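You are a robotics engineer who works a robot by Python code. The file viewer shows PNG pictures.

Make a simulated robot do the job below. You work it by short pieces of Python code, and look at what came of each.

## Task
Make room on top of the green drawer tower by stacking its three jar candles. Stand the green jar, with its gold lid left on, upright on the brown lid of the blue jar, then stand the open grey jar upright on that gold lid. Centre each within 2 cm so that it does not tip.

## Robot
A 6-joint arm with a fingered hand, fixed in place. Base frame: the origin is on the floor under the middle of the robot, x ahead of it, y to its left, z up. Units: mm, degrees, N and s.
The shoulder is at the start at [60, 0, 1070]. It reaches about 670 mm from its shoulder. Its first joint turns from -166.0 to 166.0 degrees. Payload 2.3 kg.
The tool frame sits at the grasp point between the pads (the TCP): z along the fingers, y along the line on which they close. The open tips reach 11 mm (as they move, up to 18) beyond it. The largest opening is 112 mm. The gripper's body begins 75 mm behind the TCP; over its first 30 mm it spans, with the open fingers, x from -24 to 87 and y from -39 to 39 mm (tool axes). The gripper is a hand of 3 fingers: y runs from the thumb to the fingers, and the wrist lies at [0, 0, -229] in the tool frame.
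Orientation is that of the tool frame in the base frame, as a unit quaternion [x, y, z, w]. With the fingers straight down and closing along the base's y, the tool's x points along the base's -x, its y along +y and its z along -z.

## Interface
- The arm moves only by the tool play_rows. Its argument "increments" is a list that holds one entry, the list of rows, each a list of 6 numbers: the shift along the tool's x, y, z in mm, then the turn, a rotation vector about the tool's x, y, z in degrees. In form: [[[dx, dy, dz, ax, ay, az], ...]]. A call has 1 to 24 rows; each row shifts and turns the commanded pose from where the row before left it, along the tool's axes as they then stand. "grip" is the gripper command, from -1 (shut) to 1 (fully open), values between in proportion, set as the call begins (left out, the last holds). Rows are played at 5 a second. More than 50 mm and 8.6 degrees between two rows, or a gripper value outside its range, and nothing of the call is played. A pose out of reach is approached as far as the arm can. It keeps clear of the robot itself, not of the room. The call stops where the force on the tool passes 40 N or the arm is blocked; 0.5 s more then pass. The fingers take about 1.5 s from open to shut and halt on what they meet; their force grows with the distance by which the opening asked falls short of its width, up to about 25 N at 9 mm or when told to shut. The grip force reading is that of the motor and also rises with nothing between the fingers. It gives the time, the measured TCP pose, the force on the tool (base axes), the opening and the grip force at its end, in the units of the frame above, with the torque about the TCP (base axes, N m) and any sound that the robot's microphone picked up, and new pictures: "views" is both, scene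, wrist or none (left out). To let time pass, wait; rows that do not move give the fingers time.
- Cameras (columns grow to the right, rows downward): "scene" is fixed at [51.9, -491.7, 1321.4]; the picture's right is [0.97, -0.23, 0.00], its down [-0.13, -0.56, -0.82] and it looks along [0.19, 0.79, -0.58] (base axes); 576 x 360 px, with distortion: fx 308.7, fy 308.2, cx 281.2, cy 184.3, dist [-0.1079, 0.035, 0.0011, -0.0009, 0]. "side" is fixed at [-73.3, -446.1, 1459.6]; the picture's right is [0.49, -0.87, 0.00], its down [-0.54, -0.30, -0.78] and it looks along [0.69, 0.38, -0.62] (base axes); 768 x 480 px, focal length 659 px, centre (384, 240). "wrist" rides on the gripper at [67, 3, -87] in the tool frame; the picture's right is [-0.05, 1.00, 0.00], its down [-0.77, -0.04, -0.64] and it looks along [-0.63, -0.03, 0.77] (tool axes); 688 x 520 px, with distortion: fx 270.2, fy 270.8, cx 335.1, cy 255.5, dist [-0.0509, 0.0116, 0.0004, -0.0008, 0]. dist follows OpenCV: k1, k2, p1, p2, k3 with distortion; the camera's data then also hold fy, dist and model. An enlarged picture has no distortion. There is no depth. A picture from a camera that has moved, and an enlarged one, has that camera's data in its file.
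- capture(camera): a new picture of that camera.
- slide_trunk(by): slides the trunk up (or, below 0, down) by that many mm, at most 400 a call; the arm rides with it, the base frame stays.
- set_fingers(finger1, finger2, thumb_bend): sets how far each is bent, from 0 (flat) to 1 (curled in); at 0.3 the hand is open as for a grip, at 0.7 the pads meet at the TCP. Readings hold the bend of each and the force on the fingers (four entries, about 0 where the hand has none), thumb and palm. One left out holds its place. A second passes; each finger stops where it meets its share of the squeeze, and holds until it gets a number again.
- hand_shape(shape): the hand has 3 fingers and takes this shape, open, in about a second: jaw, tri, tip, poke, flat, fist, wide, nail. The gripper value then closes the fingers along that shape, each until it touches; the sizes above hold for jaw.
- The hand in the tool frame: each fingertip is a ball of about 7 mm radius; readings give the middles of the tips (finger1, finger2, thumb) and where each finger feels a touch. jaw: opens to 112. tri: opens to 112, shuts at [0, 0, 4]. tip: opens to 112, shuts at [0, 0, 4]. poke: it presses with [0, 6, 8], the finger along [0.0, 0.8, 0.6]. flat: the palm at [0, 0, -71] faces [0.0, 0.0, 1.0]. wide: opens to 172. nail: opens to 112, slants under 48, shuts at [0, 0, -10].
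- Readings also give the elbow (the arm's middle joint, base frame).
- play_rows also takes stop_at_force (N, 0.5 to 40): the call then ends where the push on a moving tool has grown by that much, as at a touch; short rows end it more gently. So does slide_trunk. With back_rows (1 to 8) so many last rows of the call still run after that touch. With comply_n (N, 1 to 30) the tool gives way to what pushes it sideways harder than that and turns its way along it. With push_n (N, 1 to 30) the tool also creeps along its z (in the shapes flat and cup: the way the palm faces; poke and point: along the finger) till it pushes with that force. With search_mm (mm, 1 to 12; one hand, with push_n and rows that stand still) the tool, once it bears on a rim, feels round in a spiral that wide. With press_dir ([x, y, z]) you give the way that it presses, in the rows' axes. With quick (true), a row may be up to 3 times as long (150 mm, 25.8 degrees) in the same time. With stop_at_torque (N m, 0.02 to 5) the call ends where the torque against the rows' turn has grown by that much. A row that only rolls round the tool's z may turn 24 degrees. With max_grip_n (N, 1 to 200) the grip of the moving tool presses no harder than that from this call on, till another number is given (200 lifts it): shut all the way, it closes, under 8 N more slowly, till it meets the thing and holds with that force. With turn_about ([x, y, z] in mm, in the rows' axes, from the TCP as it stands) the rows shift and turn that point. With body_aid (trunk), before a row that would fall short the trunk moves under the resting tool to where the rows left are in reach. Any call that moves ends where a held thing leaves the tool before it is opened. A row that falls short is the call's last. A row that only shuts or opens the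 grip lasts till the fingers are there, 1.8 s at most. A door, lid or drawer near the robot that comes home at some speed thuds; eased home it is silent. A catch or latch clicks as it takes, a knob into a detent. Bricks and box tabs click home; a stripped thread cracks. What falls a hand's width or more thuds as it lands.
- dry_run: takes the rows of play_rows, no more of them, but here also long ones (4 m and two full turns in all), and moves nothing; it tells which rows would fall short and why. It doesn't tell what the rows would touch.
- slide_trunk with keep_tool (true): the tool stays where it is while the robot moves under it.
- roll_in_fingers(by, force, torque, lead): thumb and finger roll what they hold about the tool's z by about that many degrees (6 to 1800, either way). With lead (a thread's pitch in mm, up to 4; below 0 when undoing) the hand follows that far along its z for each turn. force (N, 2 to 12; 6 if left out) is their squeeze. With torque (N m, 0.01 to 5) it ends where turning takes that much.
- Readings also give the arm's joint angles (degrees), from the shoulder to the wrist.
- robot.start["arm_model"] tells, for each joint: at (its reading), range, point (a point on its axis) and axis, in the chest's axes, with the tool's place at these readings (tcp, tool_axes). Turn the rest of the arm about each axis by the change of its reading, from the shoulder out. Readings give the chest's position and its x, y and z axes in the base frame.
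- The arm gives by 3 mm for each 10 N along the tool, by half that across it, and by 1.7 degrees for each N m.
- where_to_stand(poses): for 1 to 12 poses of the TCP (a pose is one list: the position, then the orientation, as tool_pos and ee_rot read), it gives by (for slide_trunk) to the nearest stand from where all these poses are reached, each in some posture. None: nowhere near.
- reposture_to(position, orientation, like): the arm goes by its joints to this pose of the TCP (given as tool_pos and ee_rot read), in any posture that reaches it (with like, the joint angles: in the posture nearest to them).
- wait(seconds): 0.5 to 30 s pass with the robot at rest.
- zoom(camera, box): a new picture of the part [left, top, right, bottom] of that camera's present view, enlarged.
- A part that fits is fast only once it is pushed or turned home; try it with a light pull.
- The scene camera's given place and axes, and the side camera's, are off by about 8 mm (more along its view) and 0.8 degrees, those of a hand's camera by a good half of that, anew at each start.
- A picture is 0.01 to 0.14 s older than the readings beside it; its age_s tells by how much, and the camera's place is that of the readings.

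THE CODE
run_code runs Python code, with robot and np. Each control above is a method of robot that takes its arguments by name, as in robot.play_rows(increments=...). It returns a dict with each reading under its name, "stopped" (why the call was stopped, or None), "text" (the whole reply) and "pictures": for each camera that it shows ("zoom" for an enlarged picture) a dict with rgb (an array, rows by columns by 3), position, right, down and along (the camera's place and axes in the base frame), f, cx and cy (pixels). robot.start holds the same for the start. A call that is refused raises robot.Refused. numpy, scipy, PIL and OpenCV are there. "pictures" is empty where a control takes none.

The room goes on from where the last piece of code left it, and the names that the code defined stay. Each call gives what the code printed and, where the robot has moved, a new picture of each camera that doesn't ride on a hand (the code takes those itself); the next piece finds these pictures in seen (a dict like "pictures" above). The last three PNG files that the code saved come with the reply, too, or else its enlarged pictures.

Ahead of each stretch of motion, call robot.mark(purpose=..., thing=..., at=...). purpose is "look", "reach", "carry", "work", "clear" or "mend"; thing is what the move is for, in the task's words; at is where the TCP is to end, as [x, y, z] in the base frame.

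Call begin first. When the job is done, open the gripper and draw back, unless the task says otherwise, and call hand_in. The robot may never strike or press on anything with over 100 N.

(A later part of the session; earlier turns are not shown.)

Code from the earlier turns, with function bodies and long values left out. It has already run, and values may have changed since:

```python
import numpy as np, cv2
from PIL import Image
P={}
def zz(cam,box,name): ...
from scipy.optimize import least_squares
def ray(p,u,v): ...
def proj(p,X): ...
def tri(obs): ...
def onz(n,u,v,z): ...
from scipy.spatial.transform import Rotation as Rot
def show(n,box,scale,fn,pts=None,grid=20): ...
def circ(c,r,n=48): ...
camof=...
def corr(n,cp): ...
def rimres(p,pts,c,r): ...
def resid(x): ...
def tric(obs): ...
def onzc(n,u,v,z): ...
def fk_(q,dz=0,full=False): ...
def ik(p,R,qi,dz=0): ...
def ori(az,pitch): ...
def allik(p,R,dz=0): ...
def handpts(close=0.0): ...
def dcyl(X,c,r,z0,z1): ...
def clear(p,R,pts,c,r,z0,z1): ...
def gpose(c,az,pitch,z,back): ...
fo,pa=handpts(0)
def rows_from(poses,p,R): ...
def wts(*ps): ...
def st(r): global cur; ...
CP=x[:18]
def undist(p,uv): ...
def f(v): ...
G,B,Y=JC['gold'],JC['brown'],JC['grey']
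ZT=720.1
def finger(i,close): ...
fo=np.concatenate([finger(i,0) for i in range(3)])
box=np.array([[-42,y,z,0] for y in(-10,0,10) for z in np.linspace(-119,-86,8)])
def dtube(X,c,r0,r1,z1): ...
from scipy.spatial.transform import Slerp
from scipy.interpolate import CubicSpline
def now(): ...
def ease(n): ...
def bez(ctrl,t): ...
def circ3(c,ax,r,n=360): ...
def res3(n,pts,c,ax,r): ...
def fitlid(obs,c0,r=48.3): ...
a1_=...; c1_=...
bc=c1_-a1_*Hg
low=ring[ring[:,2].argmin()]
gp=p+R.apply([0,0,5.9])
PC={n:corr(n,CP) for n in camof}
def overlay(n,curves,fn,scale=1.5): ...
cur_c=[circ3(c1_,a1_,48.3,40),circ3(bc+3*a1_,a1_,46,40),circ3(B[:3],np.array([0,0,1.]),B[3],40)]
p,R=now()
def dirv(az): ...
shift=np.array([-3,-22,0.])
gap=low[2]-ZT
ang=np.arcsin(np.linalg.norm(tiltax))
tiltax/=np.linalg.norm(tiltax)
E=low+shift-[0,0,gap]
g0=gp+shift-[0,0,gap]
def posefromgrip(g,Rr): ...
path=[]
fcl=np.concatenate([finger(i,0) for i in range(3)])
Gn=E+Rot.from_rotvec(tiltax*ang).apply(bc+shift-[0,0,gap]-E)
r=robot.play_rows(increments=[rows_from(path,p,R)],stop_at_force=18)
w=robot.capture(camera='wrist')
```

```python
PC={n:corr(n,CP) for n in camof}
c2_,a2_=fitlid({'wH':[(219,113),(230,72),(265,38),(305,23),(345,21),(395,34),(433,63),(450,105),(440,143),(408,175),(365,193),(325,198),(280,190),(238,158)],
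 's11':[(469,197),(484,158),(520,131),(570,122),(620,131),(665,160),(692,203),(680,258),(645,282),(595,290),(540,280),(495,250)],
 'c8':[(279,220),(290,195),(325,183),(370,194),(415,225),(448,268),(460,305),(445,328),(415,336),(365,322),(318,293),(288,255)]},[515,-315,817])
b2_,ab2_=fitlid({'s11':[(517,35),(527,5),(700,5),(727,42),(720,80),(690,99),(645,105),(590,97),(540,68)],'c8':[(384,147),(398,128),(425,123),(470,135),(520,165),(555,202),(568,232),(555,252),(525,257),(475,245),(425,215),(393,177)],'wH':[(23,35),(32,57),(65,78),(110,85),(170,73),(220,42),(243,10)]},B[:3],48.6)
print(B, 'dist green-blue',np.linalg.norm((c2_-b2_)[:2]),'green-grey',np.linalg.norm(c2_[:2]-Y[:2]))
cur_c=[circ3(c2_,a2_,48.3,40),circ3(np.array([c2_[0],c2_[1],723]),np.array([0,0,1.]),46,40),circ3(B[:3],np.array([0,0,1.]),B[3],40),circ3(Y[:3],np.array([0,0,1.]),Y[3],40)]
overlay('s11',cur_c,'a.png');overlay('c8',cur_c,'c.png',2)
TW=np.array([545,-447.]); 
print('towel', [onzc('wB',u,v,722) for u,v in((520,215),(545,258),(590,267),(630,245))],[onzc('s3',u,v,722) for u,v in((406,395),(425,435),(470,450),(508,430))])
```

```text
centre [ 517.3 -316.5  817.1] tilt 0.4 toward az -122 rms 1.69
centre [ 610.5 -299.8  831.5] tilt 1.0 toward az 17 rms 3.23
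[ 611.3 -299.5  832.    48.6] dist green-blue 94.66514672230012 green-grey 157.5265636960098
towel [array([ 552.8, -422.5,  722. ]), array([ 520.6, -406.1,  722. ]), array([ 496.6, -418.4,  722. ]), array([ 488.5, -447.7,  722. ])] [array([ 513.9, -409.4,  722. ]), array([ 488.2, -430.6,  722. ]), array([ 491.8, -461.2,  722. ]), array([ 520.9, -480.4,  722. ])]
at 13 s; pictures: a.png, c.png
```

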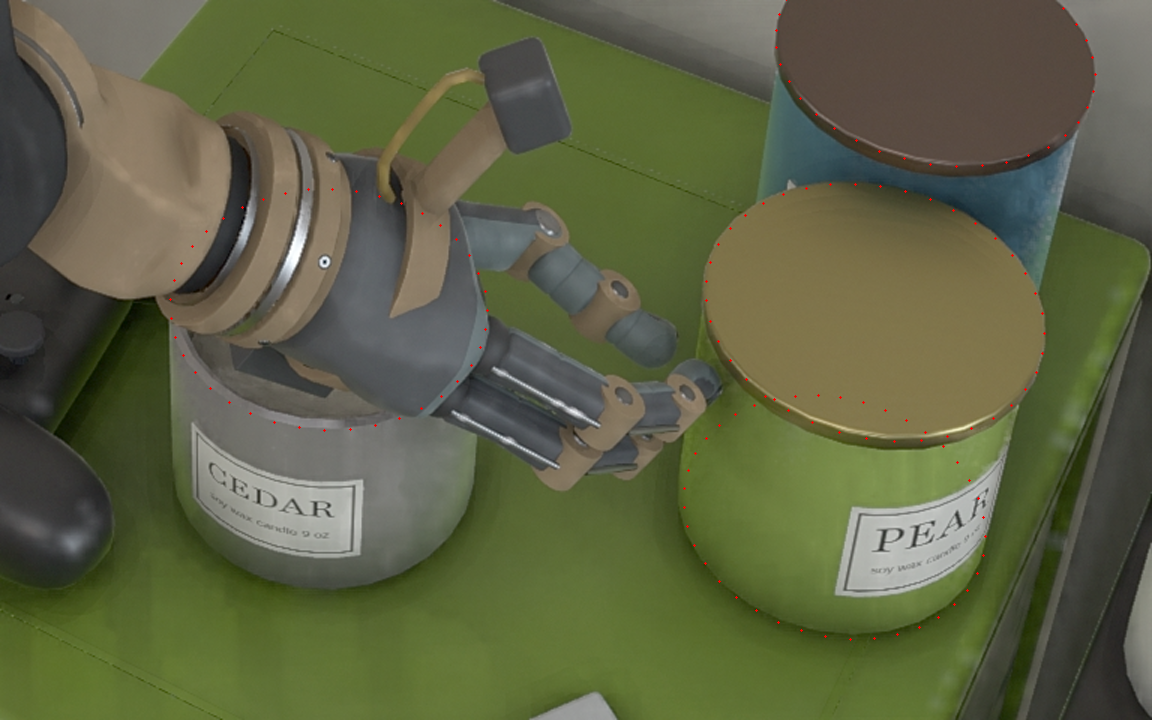

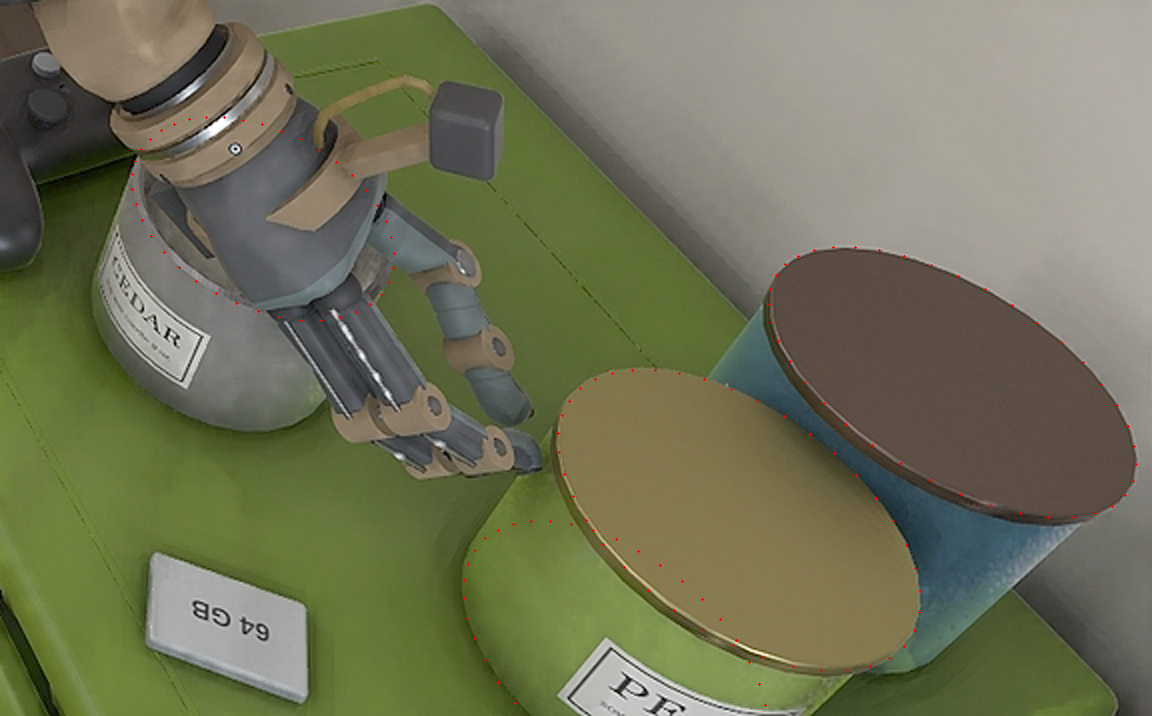

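```python
G=np.array([517.3,-316.3,817.,48.3]); TW=np.array([532,-447.])
p,R=now(); v=G[:2]-p[:2]; print('dist',np.linalg.norm(v),'dir',np.degrees(np.arctan2(v[1],v[0])))
AZ,PI,ZG,BK=-20,18,789,2.5
keys=[(-53.4,32.8,798.3,62.9),(-52,32.5,800,67),(-49,32,802,69),(-45,31,803,69),(-41,30,803,68),(-37,28.5,802,66),(-33,27,801,62),(-29.5,25,799,55),(-26,23,797,46),(-23.5,21.3,794.5,35),(-21.5,19.8,792.3,24),(-20.4,18.7,790.5,14),(-20,18.2,789.4,7),(-20,18,789,3.5),(AZ,PI,ZG,BK)]
path=[gpose(G,*k) for k in keys[1:]]
def report(path,own,others):
    for a,b in path:
        s=' '.join('%s %.1f'%(n,clear(a,b,np.r_[fo,pa,box],c,r,ZT,z).min()) for n,c,r,z in others)
        print(a,'own body %.1f lid %.1f |'%(clear(a,b,fo,own,47,ZT,own[2]).min(),clear(a,b,fo,own,own[3],own[2]-6.5,own[2]).min()),s)
report(path,G,[('grey',Y,47,798.4),('blue',B,48.6,832),('towel',TW,45,1000)])
ps=path+[gpose(G,AZ,PI,918,BK),gpose(B,-31,PI,918,BK),gpose(B,-31,PI,899,BK)]
print(robot.dry_run(increments=[rows_from(ps,p,R)])['text'])
qq=np.array(cur['joint angles'])
for a in ps[-4:]:
    qq,e=ik(*a,qq);print(qq)
```

```text
dist 62.74025820794808 dir -53.29448252655291
[ 476.1 -263.5  800. ] own body 32.0 lid 31.0 | grey 12.4 blue 54.2 towel 118.4
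[ 472.  -264.2  802. ] own body 33.4 lid 32.2 | grey 11.3 blue 60.0 towel 117.0
[ 468.5 -267.5  803. ] own body 33.5 lid 32.2 | grey 9.9 blue 65.0 towel 112.3
[ 466.  -271.7  803. ] own body 32.9 lid 31.6 | grey 8.5 blue 68.8 towel 106.5
[ 464.6 -276.6  802. ] own body 31.7 lid 30.4 | grey 7.1 blue 71.5 towel 99.6
[ 465.3 -282.5  801. ] own body 29.1 lid 27.9 | grey 7.4 blue 72.0 towel 90.6
[ 469.4 -289.2  799. ] own body 24.9 lid 23.9 | grey 8.8 blue 68.8 towel 79.6
[ 476.  -296.1  797. ] own body 20.0 lid 19.4 | grey 12.1 blue 63.5 towel 66.9
[ 485.2 -302.3  794.5] own body 15.1 lid 15.3 | grey 16.9 blue 55.1 towel 54.1
[ 495.  -307.5  792.3] own body 11.4 lid 11.7 | grey 22.9 blue 46.3 towel 42.6
[ 504.2 -311.4  790.5] own body 8.5 lid 8.0 | grey 28.5 blue 37.5 towel 33.6
[ 510.7 -313.9  789.4] own body 5.9 lid 5.2 | grey 31.8 blue 31.0 towel 28.0
[ 514.  -315.1  789. ] own body 4.5 lid 3.8 | grey 31.8 blue 27.6 towel 25.5
[ 515.  -315.4  789. ] own body 4.1 lid 3.3 | grey 31.8 blue 26.6 towel 24.8
every row is in reach
fingertips at the last pose, as now bent (base frame): [[610.0, -310.0, 907.0], [605.0, -306.0, 888.0], [617.0, -290.0, 898.0]]
[ 43.9  90.9   0.   63.  -15.7 -56.9 118.9]
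[ 43.9  60.9   0.   88.4 -19.4 -52.2 120.8]
[ 27.2  74.1   0.   56.5  16.1 -26.5  89.2]
[ 27.2  78.2   0.   53.4  16.  -27.5  89.9]
at 13 s; pictures: scene, side
```

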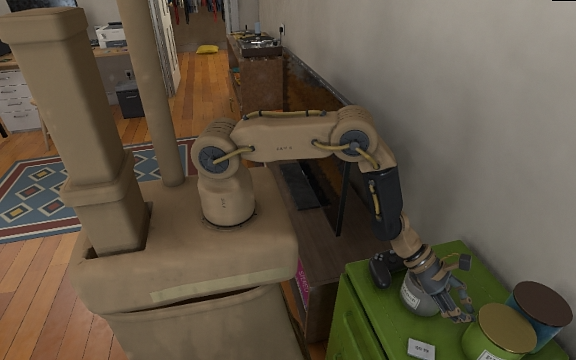

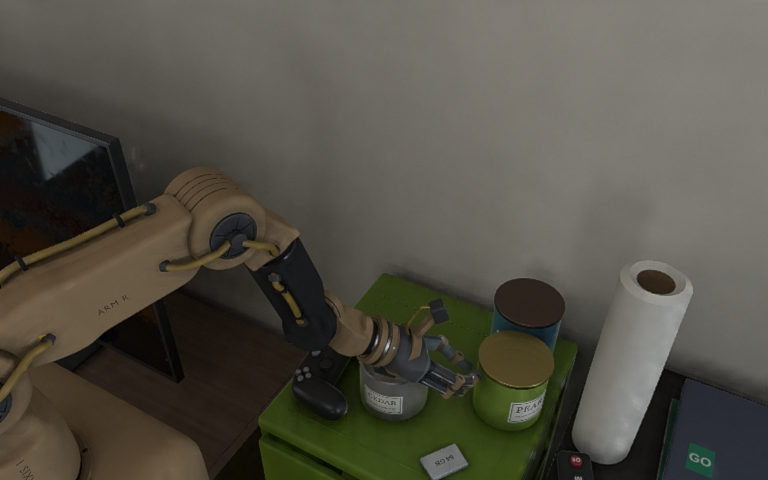

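```python
robot.mark(purpose='mend',thing='green jar',at=[float(v) for v in path[-1][0]])
r=robot.play_rows(increments=[rows_from(path,p,R)],grip=1); st(r); print(path[-1][0])
r6=r
w=robot.capture(camera='wrist'); P['wI']=w['pictures']['wrist']; Image.fromarray(P['wI']['rgb']).save('wI.png');camof['wI']='wrist'
zz('side',[380,290,600,450],'s12');camof['s12']='side'
zz('scene',[416,240,576,360],'c9');camof['c9']='scene'
```

```text
{'stopped': None, 'clock': 16.2, 'tool_pos': [514.4, -315.5, 789.6], 'ee_rot': [0.797, -0.139, 0.579, 0.102], 'wrist_force': [0.7, 0.7, 0.3], 'moment': [-0.03, 0.0, 0.01], 'width': 112.1, 'finger_force': 0.0, 'bend': [0.3, 0.3, 0.29], 'finger forces': [0.0, 0.0, 0.0, 0.0, 0.0, 0.1], 'fingertips': [[10.3, 61.8, 4.5], [-9.8, 62.6, 4.8], [0.0, -63.4, 3.2]], 'joint angles': [43.9, 90.9, 0.0, 63.3, -15.6, -57.3, 118.8], 'chest position': [-1.5, 0.9, 1070.1]}
az -19.9 pitch 18.0 roll 0.1
[ 515.  -315.4  789. ]
s12 {'position': array([ -73.3, -446.1, 1459.6]), 'right': array([ 0.5, -0.9,  0. ]), 'down': array([-0.5, -0.3, -0.8]), 'along': array([ 0.7,  0.4, -0.6]), 'f': 1978.2, 'cx': 66.0, 'cy': -150.0, 'age_s': 0.042} (480, 768, 3)
c9 {'position': array([  51.9, -491.7, 1321.4]), 'right': array([ 1. , -0.2,  0. ]), 'down': array([-0.1, -0.6, -0.8]), 'along': array([ 0.2,  0.8, -0.6]), 'f': 823.0, 'cx': -290.6, 'cy': -152.3, 'age_s': 0.066} (358, 576, 3)
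at 16 s; pictures: scene, side, wI.png, s12.png, c9.png
```

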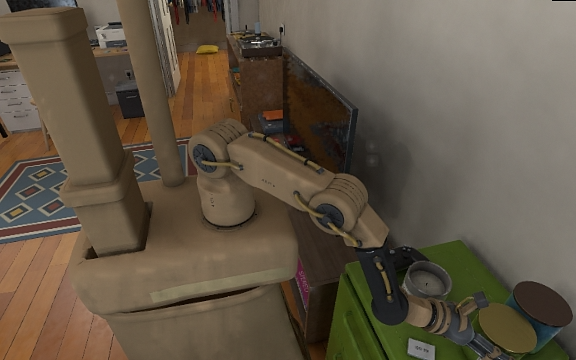

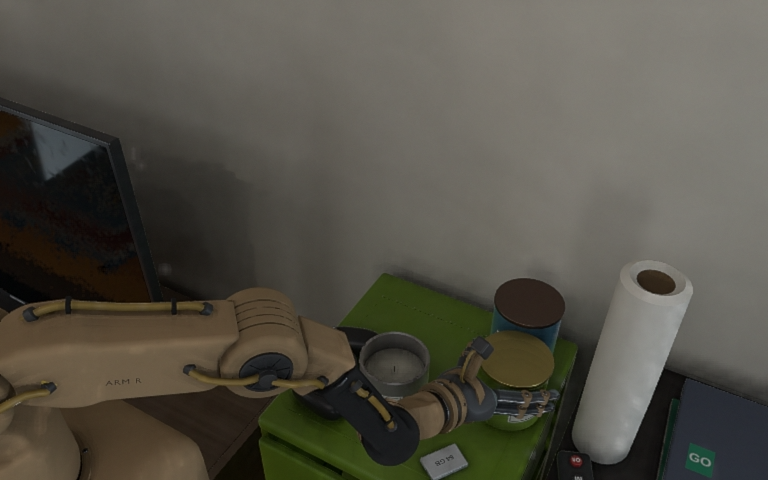

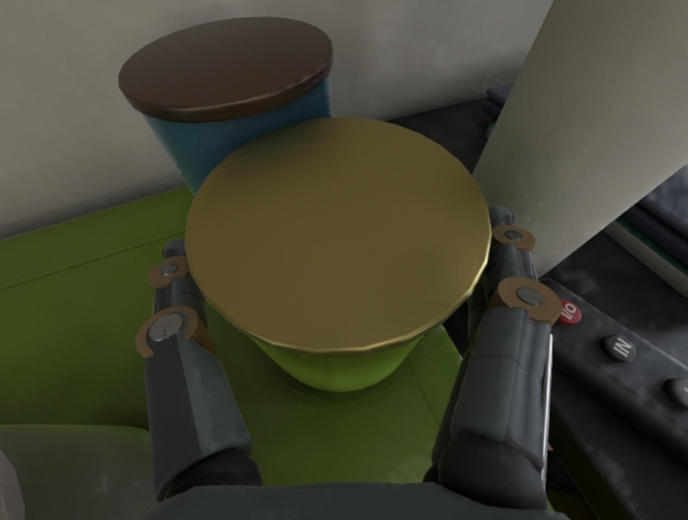

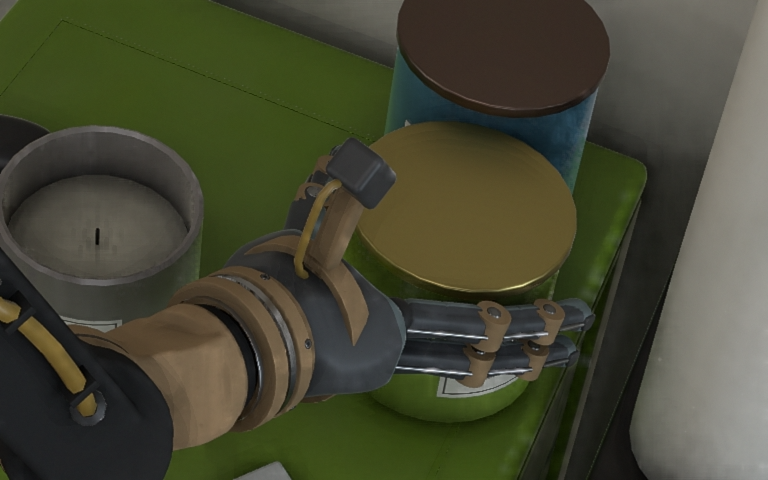

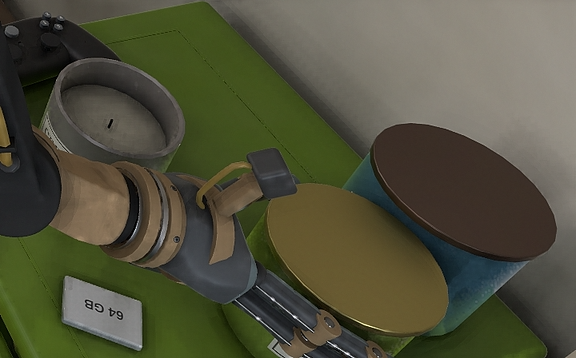

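```python
PC={n:corr(n,CP) for n in camof}
c3_,a3_=fitlid({'wI':[(186,240),(196,195),(228,153),(280,126),(340,117),(400,126),(450,154),(482,193),(491,235),(478,280),(440,320),(390,343),(340,350),(285,343),(235,320),(200,283)],
 's12':[(400,131),(450,122),(500,131),(545,160),(572,203),(560,258),(525,282),(475,290),(420,280),(375,250)]},[517,-316,817])
p,R=now(); d=c3_-p; print('ahead',d@dirv(-19.9),'left',d@dirv(70.1),'up',d[2]); print(R.inv().apply(d),R.inv().apply(a3_))
```

```text
centre [ 518.1 -316.9  817.7] tilt 0.5 toward az -99 rms 1.52
ahead 3.9354804460790853 left -0.06612830845279861 up 28.14464785940379
[28.   0.1 -4.9] [ 1.   0.  -0.3]
at 16 s; pictures: none, as the robot has not moved
```

```python
tgt=p+2.5*dirv(-19.9)-[0,0,.5]
robot.mark(purpose='mend',thing='green jar',at=[float(v) for v in tgt])
r=robot.play_rows(increments=[rows_from([(tgt,R)],p,R)]); st(r)
r=robot.play_rows(increments=[[[0,0,0,0,0,0]]],grip=-1); st(r); print(r.get('touch'))
r7=r
w=robot.capture(camera='wrist'); P['wJ']=w['pictures']['wrist']; Image.fromarray(P['wJ']['rgb']).save('wJ.png');camof['wJ']='wrist'
zz('side',[380,290,600,450],'s13');camof['s13']='side'
```

```text
{'stopped': None, 'clock': 16.7, 'tool_pos': [516.1, -316.0, 787.4], 'ee_rot': [0.797, -0.139, 0.579, 0.102], 'wrist_force': [-0.2, 0.5, -0.1], 'moment': [0.04, -0.01, 0.02], 'width': 112.1, 'finger_force': 0.1, 'bend': [0.3, 0.3, 0.29], 'finger forces': [0.1, 0.0, 0.0, 0.0, 0.1, 0.0], 'fingertips': [[10.3, 61.8, 4.5], [-9.8, 62.6, 4.8], [0.0, -63.4, 3.2]], 'joint angles': [43.8, 91.6, 0.0, 61.8, -16.1, -56.4, 119.0], 'chest position': [-1.4, 0.9, 1070.1]}
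az -19.9 pitch 18.0 roll 0.1
{'stopped': None, 'clock': 18.2, 'tool_pos': [516.3, -316.0, 787.6], 'ee_rot': [0.797, -0.139, 0.579, 0.102], 'wrist_force': [0.8, 0.0, 0.6], 'moment': [0.03, -0.01, -0.03], 'width': 90.5, 'finger_force': 24.8, 'bend': [0.39, 0.39, 0.38], 'finger forces': [5.2, 5.2, 0.0, 0.0, 10.9, 0.0], 'fingertips': [[10.0, 49.6, 4.6], [-9.8, 49.7, 4.8], [0.6, -51.8, 4.1]], 'joint angles': [43.8, 91.5, 0.0, 61.8, -16.1, -56.4, 119.1], 'chest position': [-1.4, 0.9, 1070.1]}
az -19.9 pitch 18.0 roll 0.1
[[8.5, 46.6, -0.2], [-7.9, 46.0, 4.9], [0.4, -46.7, -0.8]]
s13 {'position': array([ -73.3, -446.1, 1459.6]), 'right': array([ 0.5, -0.9,  0. ]), 'down': array([-0.5, -0.3, -0.8]), 'along': array([ 0.7,  0.4, -0.6]), 'f': 1978.2, 'cx': 66.0, 'cy': -150.0, 'age_s': 0.082} (480, 768, 3)
at 18 s; pictures: scene, side, wJ.png, s13.png
```

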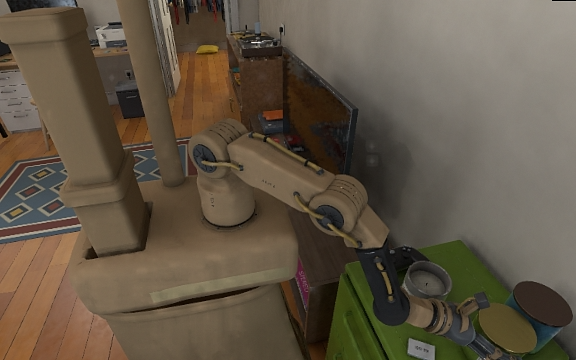

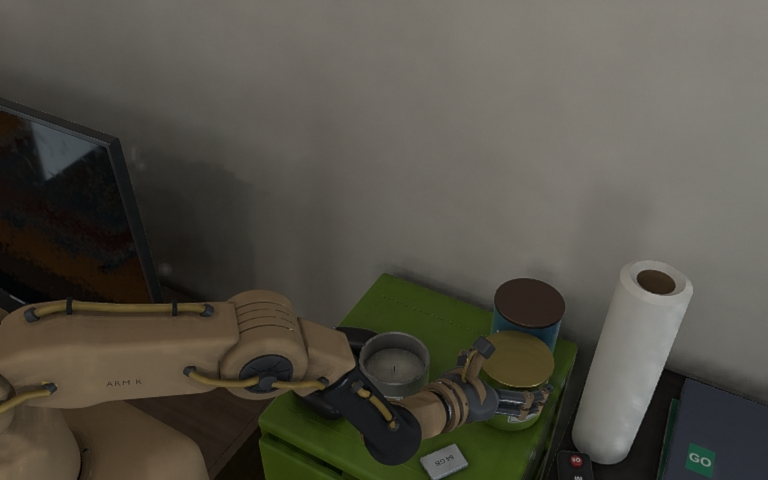

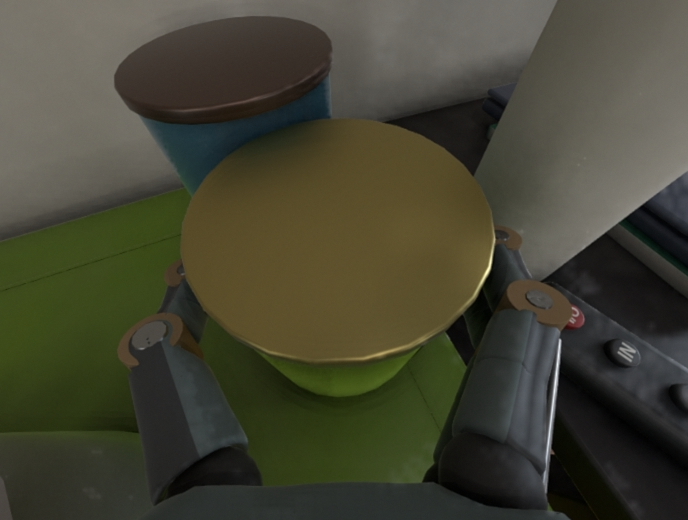

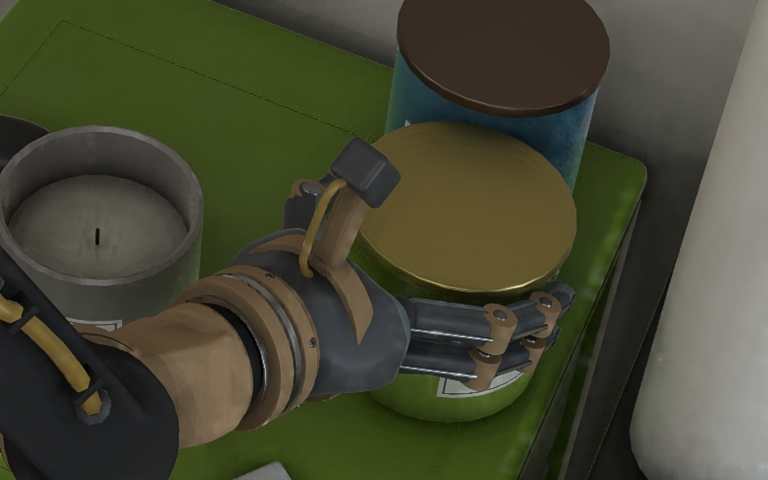

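```python
p,R=now()
path=[(p+np.array(d,float),R) for d in((-1.5,0,2),(-4.5,-.5,6),(-7.5,-1,13),(-9.5,-1,21),(-10,-1,26))]
robot.mark(purpose='carry',thing='green jar',at=[float(v) for v in path[-1][0]])
r=robot.play_rows(increments=[rows_from(path,p,R)]); st(r); print(r.get('touch'))
r8=r
w=robot.capture(camera='wrist'); P['wK']=w['pictures']['wrist']; Image.fromarray(P['wK']['rgb']).save('wK.png');camof['wK']='wrist'
zz('side',[380,290,600,450],'s14');camof['s14']='side'
```

```text
{'stopped': None, 'clock': 20.0, 'tool_pos': [505.5, -316.8, 813.8], 'ee_rot': [0.797, -0.14, 0.578, 0.102], 'wrist_force': [-0.1, 0.0, -3.1], 'moment': [0.02, 0.03, 0.02], 'width': 86.9, 'finger_force': 25.3, 'bend': [0.39, 0.39, 0.4], 'finger forces': [13.3, 12.7, 0.0, 0.0, 25.6, 0.1], 'fingertips': [[10.0, 49.6, 4.6], [-9.8, 49.7, 4.8], [-0.4, -50.8, 3.8]], 'joint angles': [45.1, 83.4, 0.0, 73.0, -15.2, -59.8, 118.6], 'chest position': [-0.9, 0.0, 1070.3]}
az -20.0 pitch 18.1 roll 0.0
[[8.6, 47.3, 0.0], [-8.2, 46.7, 5.4], [0.6, -47.7, -1.1]]
s14 {'position': array([ -73.3, -446.1, 1459.6]), 'right': array([ 0.5, -0.9,  0. ]), 'down': array([-0.5, -0.3, -0.8]), 'along': array([ 0.7,  0.4, -0.6]), 'f': 1978.2, 'cx': 66.0, 'cy': -150.0, 'age_s': 0.068} (480, 768, 3)
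at 20 s; pictures: scene, side, wK.png, s14.png
```

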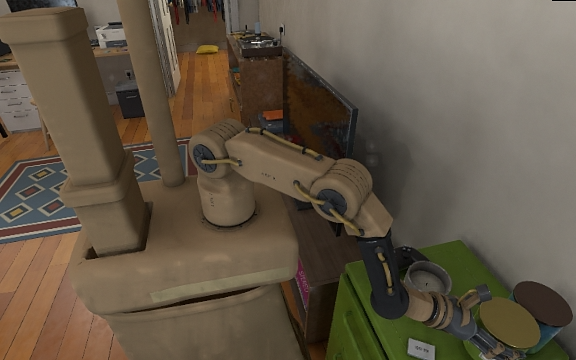

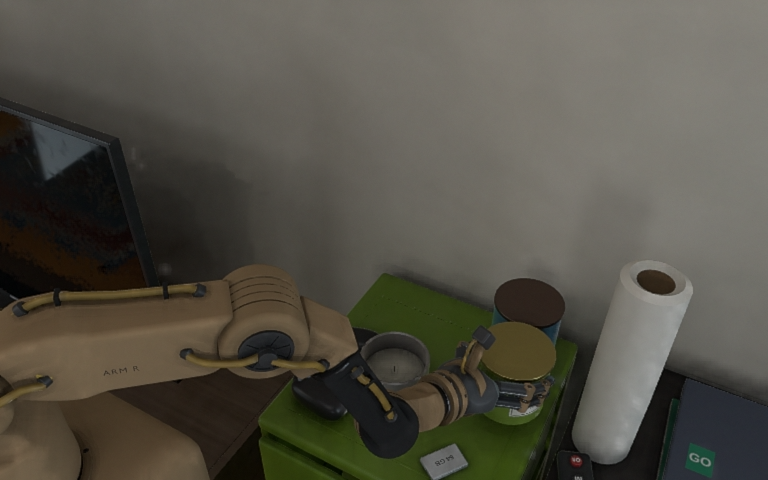

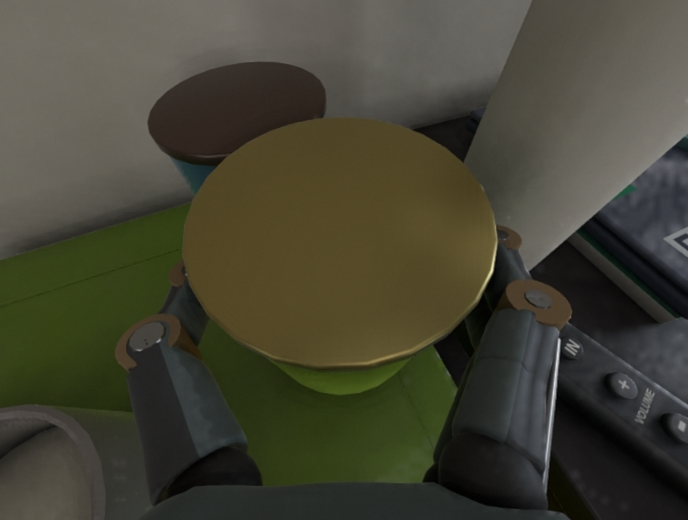

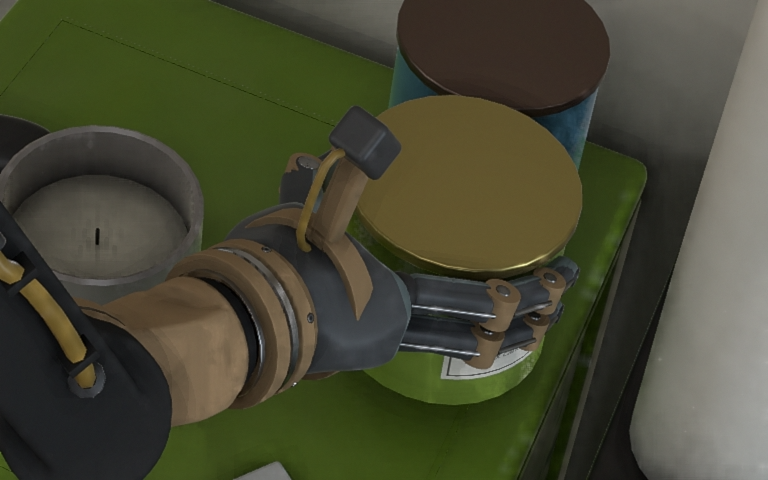

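```python
from scipy.ndimage import map_coordinates, gaussian_filter
PC={n:corr(n,CP) for n in camof}
def projd(n,X):
    p=PC[n]; uv=proj(p,X)
    if 'dist' not in P[n]: return uv
    q=P[n]; xy=(uv-[q['cx'],q['cy']])/q['f']; k1,k2,p1,p2,_=q['dist']; x_,y_=xy.T; r2=x_*x_+y_*y_; k=1+k1*r2+k2*r2*r2
    return np.c_[q['cx']+q['f']*(x_*k+2*p1*x_*y_+p2*(r2+2*x_*x_)),q['cy']+q.get('fy',q['f'])*(y_*k+p1*(r2+2*y_*y_)+2*p2*x_*y_)]
def goldmask(n):
    hsv=cv2.cvtColor(cv2.GaussianBlur(P[n]['rgb'],(3,3),0),cv2.COLOR_RGB2HSV)
    return hsv
def outline(n,seed,hr=(15,28),smin=70):
    h=goldmask(n); m=((h[...,0]>=hr[0])&(h[...,0]<=hr[1])&(h[...,1]>smin)).astype(np.uint8)
    m=cv2.morphologyEx(m,cv2.MORPH_CLOSE,np.ones((5,5),np.uint8)); m=cv2.morphologyEx(m,cv2.MORPH_OPEN,np.ones((9,9),np.uint8))
    k,lab=cv2.connectedComponents(m); m=(lab==lab[int(seed[1]),int(seed[0])]).astype(np.uint8)
    c=max(cv2.findContours(m,cv2.RETR_EXTERNAL,cv2.CHAIN_APPROX_NONE)[0],key=len)[:,0,:].astype(float)
    return c[::8]
def fitsil(names,c0,r=48.4,th=5.5,hr=(15,28),smin=70,free_r=False):
    obs={n:outline(n,projd(n,c0[:3])[0],hr,smin) for n in names}
    obs={n:(undist(P[n],o) if 'dist' in P[n] else o) for n,o in obs.items()}
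    def f(v):
        ax=np.array([v[3],v[4],1.]);ax/=np.linalg.norm(ax); out=[]; rr=v[5] if free_r else r; tt=v[6] if free_r else th
        for n,o in obs.items():
            q=np.r_[proj(PC[n],circ3(v[:3]-ax*.7,ax,rr,120)),proj(PC[n],circ3(v[:3]-ax*tt,ax,rr,120))]
            from scipy.spatial import ConvexHull
            eq=ConvexHull(q).equations; out.append((o@eq[:,:2].T+eq[:,2]).max(1)+.5)
        return np.concatenate(out)
    s=least_squares(f,list(c0[:3])+[0.001,0.001]+([r,th] if free_r else []),loss='cauchy',f_scale=1.0); v=s.x; ax=np.array([v[3],v[4],1.]);ax/=np.linalg.norm(ax)
    print(names,'centre',v[:3],'tilt %.1f toward az %.0f'%(np.degrees(np.arccos(ax[2])),np.degrees(np.arctan2(ax[1],ax[0]))),'med %.2f'%np.median(np.abs(s.fun)),v[5:])
    return v[:3],ax
cJ,aJ=fitsil(['wJ','s13'],np.array([517.5,-316.5,817]),free_r=True)
cJ,aJ=fitsil(['wJ','s13'],np.array([517.5,-316.5,817]))
cK,aK=fitsil(['wK','s14'],np.array([507,-317.5,843]))
for c,a,rr in((cJ,aJ,r7),(cK,aK,r8)):
    Rr=Rot.from_quat(rr['ee_rot']); print(Rr.inv().apply(c-rr['tool_pos']),np.round(Rr.inv().apply(a),3).tolist())
```

```text
['wJ', 's13'] centre [ 517.3 -317.3  817.7] tilt 0.5 toward az 60 med 2.04 [48.   2.3]
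['wJ', 's13'] centre [ 518.4 -317.1  817.4] tilt 1.5 toward az 36 med 2.74 []
['wK', 's14'] centre [ 507.4 -318.5  843.9] tilt 0.8 toward az -159 med 2.95 []
[29.1  0.4 -7. ] [0.955, -0.021, -0.295]
[29.4  1.  -7.1] [0.947, 0.009, -0.32]
at 20 s; pictures: none, as the robot has not moved
```

```python
offG=np.array([29.2,.8,-7.3])
def jarpose(cxy,ztop,az,pitch,off):
    R=ori(az,pitch); return np.array([cxy[0],cxy[1],ztop])-R.apply(off),R
p,R=now()
hov,Rh=jarpose(B,832+97+10,-27,19.9,offG)
way=np.array([p,[505,-316.5,850],[506,-316,890],[520,-314,918],[555,-308,927],[590,-302,923],hov])
s=np.r_[0,np.cumsum(np.linalg.norm(np.diff(way,axis=0),axis=1))]; cs=CubicSpline(s/s[-1],way,bc_type='natural')
sl=Slerp([0,1],Rot.concatenate([R,Rh])); path=[(cs(t),sl(t)) for t in ease(17)]
ok=True
for a,b in path:
    top=a+b.apply(offG); base=np.r_[circ(top-[0,0,97],47.5),circ(top-[0,0,50],47.5),circ(top,48.5)]
    c=[dcyl(base,B,48.7,ZT,832).min(),clear(a,b,np.r_[fo,pa,box],B,48.7,ZT,832).min(),clear(a,b,np.r_[fo,pa,box],TW,45,ZT,1010).min()]
    print(a,np.array(c)); ok&=min(c)>6
rows=rows_from(path,p,R); d=robot.dry_run(increments=[rows])['text']; print(d)
if ok and 'every row is in reach' in d:
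    robot.mark(purpose='carry',thing='green jar',at=[float(v) for v in hov])
    r=robot.play_rows(increments=[rows]); st(r); print(hov,r.get('touch')); r9=r
    w=robot.capture(camera='wrist'); P['wL']=w['pictures']['wrist']; Image.fromarray(P['wL']['rgb']).save('wL.png');camof['wL']='wrist'
    zz('side',[450,200,630,390],'s15');camof['s15']='side'
    zz('scene',[456,230,576,350],'c10');camof['c10']='scene'
```

```text
[ 505.5 -316.8  815.5] [ 9.6 34.1 28.1]
[ 505.5 -316.7  820.7] [ 9.6 34.  28.3]
[ 505.5 -316.7  829.1] [ 9.6 33.7 28.6]
[ 505.3 -316.6  840.4] [ 9.7 34.1 29. ]
[ 504.8 -316.5  854.3] [10.1 38.5 29.7]
[ 504.3 -316.4  870.2] [10.5 47.5 30.5]
[ 505.6 -316.1  887.8] [ 9.2 59.6 30.6]
[ 511.2 -315.3  906.2] [ 8.  72.9 28.9]
[ 522.9 -313.5  920.1] [21.1 82.6 26. ]
[ 539.9 -310.6  925.7] [26.7 85.8 24.8]
[ 558.3 -307.5  927.1] [28.1 86.4 27.4]
[ 574.6 -304.8  926.9] [27.8 86.1 32.8]
[ 587.7 -302.5  924. ] [24.9 79.6 39.2]
[ 597.2 -300.4  918.8] [19.7 72.3 45. ]
[ 603.7 -298.8  913.7] [14.6 66.1 49.4]
[ 607.6 -297.7  910.2] [11.2 62.1 52. ]
[ 608.9 -297.4  909.1] [10.  60.7 52.9]
every row is in reach
fingertips at the last pose, as now bent (base frame): [[594.0, -345.0, 918.0], [588.0, -342.0, 899.0], [636.0, -253.0, 909.0]]
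{'stopped': None, 'clock': 23.9, 'tool_pos': [609.7, -296.8, 909.0], 'ee_rot': [0.796, -0.189, 0.56, 0.134], 'wrist_force': [-1.3, 0.1, -4.7], 'moment': [0.01, 0.0, 0.0], 'width': 86.9, 'finger_force': 25.1, 'bend': [0.39, 0.39, 0.4], 'finger forces': [13.3, 12.6, 0.1, 0.0, 25.3, 0.0], 'fingertips': [[10.0, 49.6, 4.6], [-9.8, 49.7, 4.8], [-0.4, -50.8, 3.8]], 'joint angles': [29.2, 75.0, 0.0, 55.2, -0.7, -23.9, 101.4], 'chest position': [-0.5, 0.3, 1070.3]}
az -26.8 pitch 19.7 roll 0.1
[ 608.9 -297.4  909.1] [[9.2, 46.7, -0.7], [-8.8, 47.4, 4.7], [-0.7, -47.6, -0.7]]
s15 {'position': array([ -73.3, -446.1, 1459.6]), 'right': array([ 0.5, -0.9,  0. ]), 'down': array([-0.5, -0.3, -0.8]), 'along': array([ 0.7,  0.4, -0.6]), 'f': 1665.8, 'cx': -10.1, 'cy': 101.1, 'age_s': 0.057} (480, 768, 3)
c10 {'position': array([  51.9, -491.7, 1321.4]), 'right': array([ 1. , -0.2,  0. ]), 'down': array([-0.1, -0.6, -0.8]), 'along': array([ 0.2,  0.8, -0.6]), 'f': 830.7, 'cx': -298.8, 'cy': -127.5, 'age_s': 0.081} (358, 576, 3)
at 24 s; pictures: scene, side, wL.png, s15.png, c10.png
```

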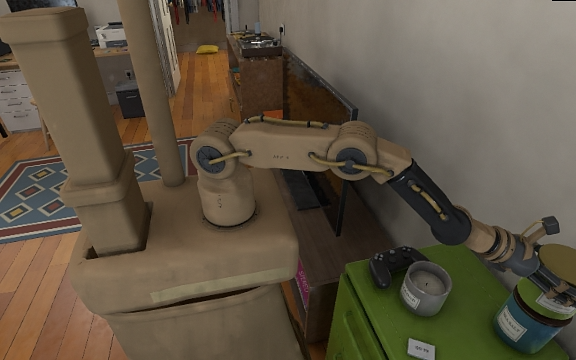

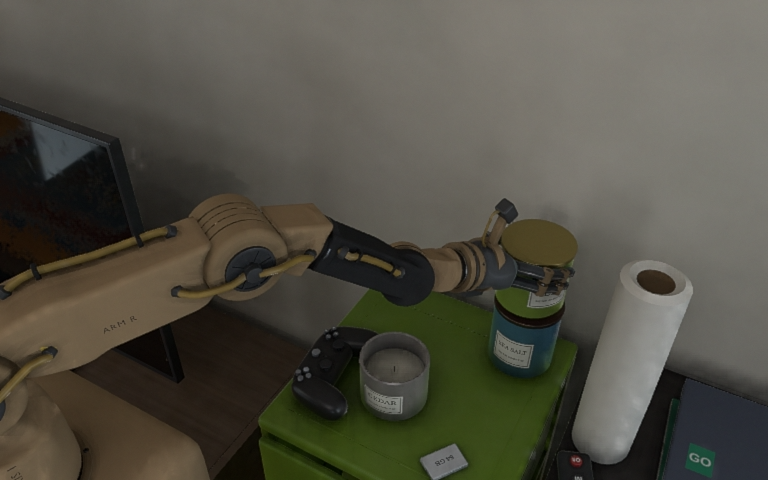

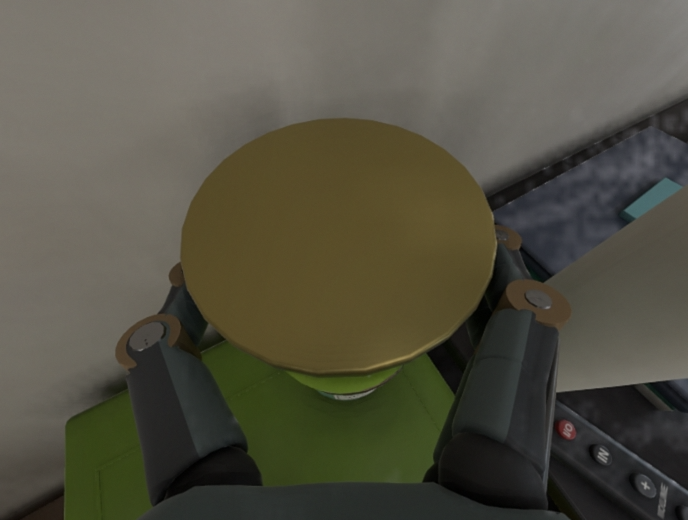

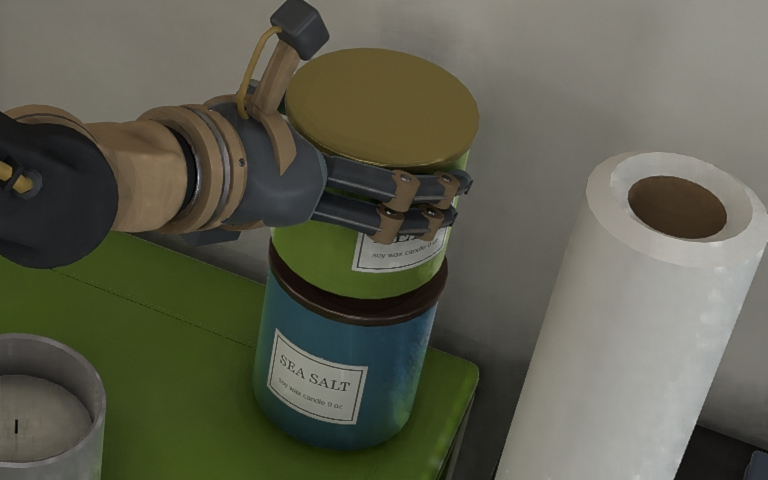

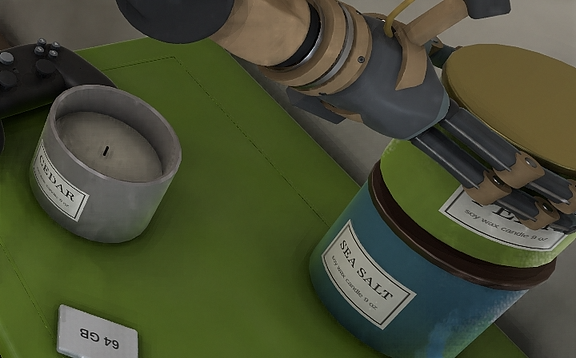

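```python
PC={n:corr(n,CP) for n in camof}
from scipy.spatial import ConvexHull
def silres(n,pts,rings):
    o=np.array(pts,float); o=undist(P[n],o) if 'dist' in P[n] else o
    q=np.concatenate([proj(PC[n],X) for X in rings]); eq=ConvexHull(q).equations; return (o@eq[:,:2].T+eq[:,2]).max(1)
def fitjar(top,bot,c0,H=97,r=48.4,rb=47,th=5.5):
    def f(v):
        ax=np.array([v[3],v[4],1.]);ax/=np.linalg.norm(ax); c=v[:3]
        lid=[circ3(c,ax,r-.8,120),circ3(c-ax,ax,r,120),circ3(c-th*ax,ax,r,120)]
        bs=[circ3(c-(H-5)*ax,ax,rb,120),circ3(c-(H-1.5)*ax,ax,rb-1.5,120),circ3(c-H*ax,ax,rb-5,120),circ3(c-(H-30)*ax,ax,rb,120)]
        return np.concatenate([silres(n,p,lid) for n,p in top.items()]+[silres(n,p,bs)*.7 for n,p in bot.items()])
    s=least_squares(f,list(c0[:3])+[.001,.001],loss='soft_l1'); v=s.x; ax=np.array([v[3],v[4],1.]);ax/=np.linalg.norm(ax)
    print('top',v[:3],'base',v[:3]-H*ax,'tilt %.1f toward az %.0f'%(np.degrees(np.arccos(ax[2])),np.degrees(np.arctan2(ax[1],ax[0]))),'rms %.2f'%np.sqrt(np.mean(s.fun**2)))
    return v[:3],ax
print('reference, standing:')
fitjar({'wJ':[(180,243),(192,195),(225,154),(280,127),(340,118),(400,126),(452,154),(485,195),(495,238),(482,288),(440,332),(390,356),(338,362),(282,354),(230,328),(195,288)],'s13':[(400,131),(450,122),(500,131),(545,160),(572,203),(560,268),(525,291),(475,298),(420,288)]},{'wJ':[(285,376),(310,391),(340,396),(372,388),(395,373)],'s13':[(385,408),(415,419),(450,422),(490,415),(520,395)]},[517,-316,817])
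cL,aL=fitjar({'wL':[(181,250),(192,200),(225,157),(280,127),(340,118),(400,126),(452,156),(485,200),(496,245),(482,297),(440,343),(390,367),(338,373),(282,365),(230,338),(195,297)],
 's15':[(286,102),(300,72),(335,53),(375,48),(420,56),(458,80),(479,118),(468,150)],'c10':[(442,80),(455,52),(490,43),(540,53),(570,68)]},
 {'wL':[(295,379),(315,389),(340,392),(368,388),(388,378)],'s15':[(275,250),(295,277),(330,294),(365,298),(405,291),(435,271)],'c10':[(381,172),(400,205),(440,240),(490,261),(525,267),(550,261)]},[612,-299,939])
b,ab=fitjar({'s15':[(269,262),(285,292),(320,315),(365,326),(410,320),(440,295),(448,268)],'c10':[(369,185),(380,215),(420,255),(470,281),(515,291),(545,282)]},{'s15':[(255,390),(275,425),(305,444),(340,450),(380,441),(405,420)],'c10':[(309,265),(325,305),(360,340)]},B,H=112,r=48.7,rb=47.3,th=6.5)
```

```text
reference, standing:
top [ 518.3 -318.6  817.6] base [ 518.1 -315.7  720.6] tilt 1.7 toward az -87 rms 1.83
top [ 610.4 -299.2  938.2] base [ 611.8 -296.8  841.3] tilt 1.6 toward az -121 rms 1.82
top [ 616.  -298.6  829.3] base [ 615.9 -298.2  717.3] tilt 0.2 toward az -73 rms 0.59
at 24 s; pictures: none, as the robot has not moved
```

```python
p,R=now(); Rn=ori(-26.8,20.4); sl=Slerp([0,1],Rot.concatenate([R,Rn]))
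dz=np.cumsum([2.5,2.5,2,1.3,1,1,1,1,1]); path=[(p+np.array([.2,-1.2,0])*min(1,d/6)-[0,0,d],sl(min(1,d/6))) for d in dz]
robot.mark(purpose='carry',thing='green jar',at=[float(v) for v in p+[.2,-1.2,-9.5]])
r=robot.play_rows(increments=[rows_from(path,p,R)],stop_at_force=3.5); st(r); print(r['text'][-200:]); r10=r
w=robot.capture(camera='wrist'); P['wM']=w['pictures']['wrist']; Image.fromarray(P['wM']['rgb']).save('wM.png');camof['wM']='wrist'
zz('side',[470,210,610,390],'s16');camof['s16']='side'
```

```text
{'stopped': "stopped in row 9: the force on the tool changed by as much as was asked; the commanded pose now lies on the row's line, as far along as the tool got", 'clock': 26.3, 'tool_pos': [609.7, -296.9, 899.1], 'ee_rot': [0.798, -0.191, 0.556, 0.132], 'wrist_force': [0.5, 0.1, -2.3], 'moment': [-0.06, 0.01, 0.0], 'width': 86.8, 'finger_force': 25.2, 'bend': [0.39, 0.39, 0.4], 'finger forces': [13.4, 12.5, 0.1, 0.0, 25.5, 0.0], 'fingertips': [[10.0, 49.6, 4.6], [-9.8, 49.7, 4.8], [-0.4, -50.8, 3.8]], 'joint angles': [29.4, 77.1, 0.0, 52.7, -2.0, -22.7, 102.2], 'chest position': [-0.9, 0.4, 1070.3]}
az -26.8 pitch 20.3 roll -0.1
.0002], [0.0, 1.0, -0.0002], [0.0002, 0.0002, 1.0]]
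stopped in row 9: the force on the tool changed by as much as was asked; the commanded pose now lies on the row's line, as far along as the tool got
s16 {'position': array([ -73.3, -446.1, 1459.6]), 'right': array([ 0.5, -0.9,  0. ]), 'down': array([-0.5, -0.3, -0.8]), 'along': array([ 0.7,  0.4, -0.6]), 'f': 1758.4, 'cx': -32.0, 'cy': 80.0, 'age_s': 0.061} (480, 768, 3)
at 26 s; pictures: scene, side, wM.png, s16.png
```

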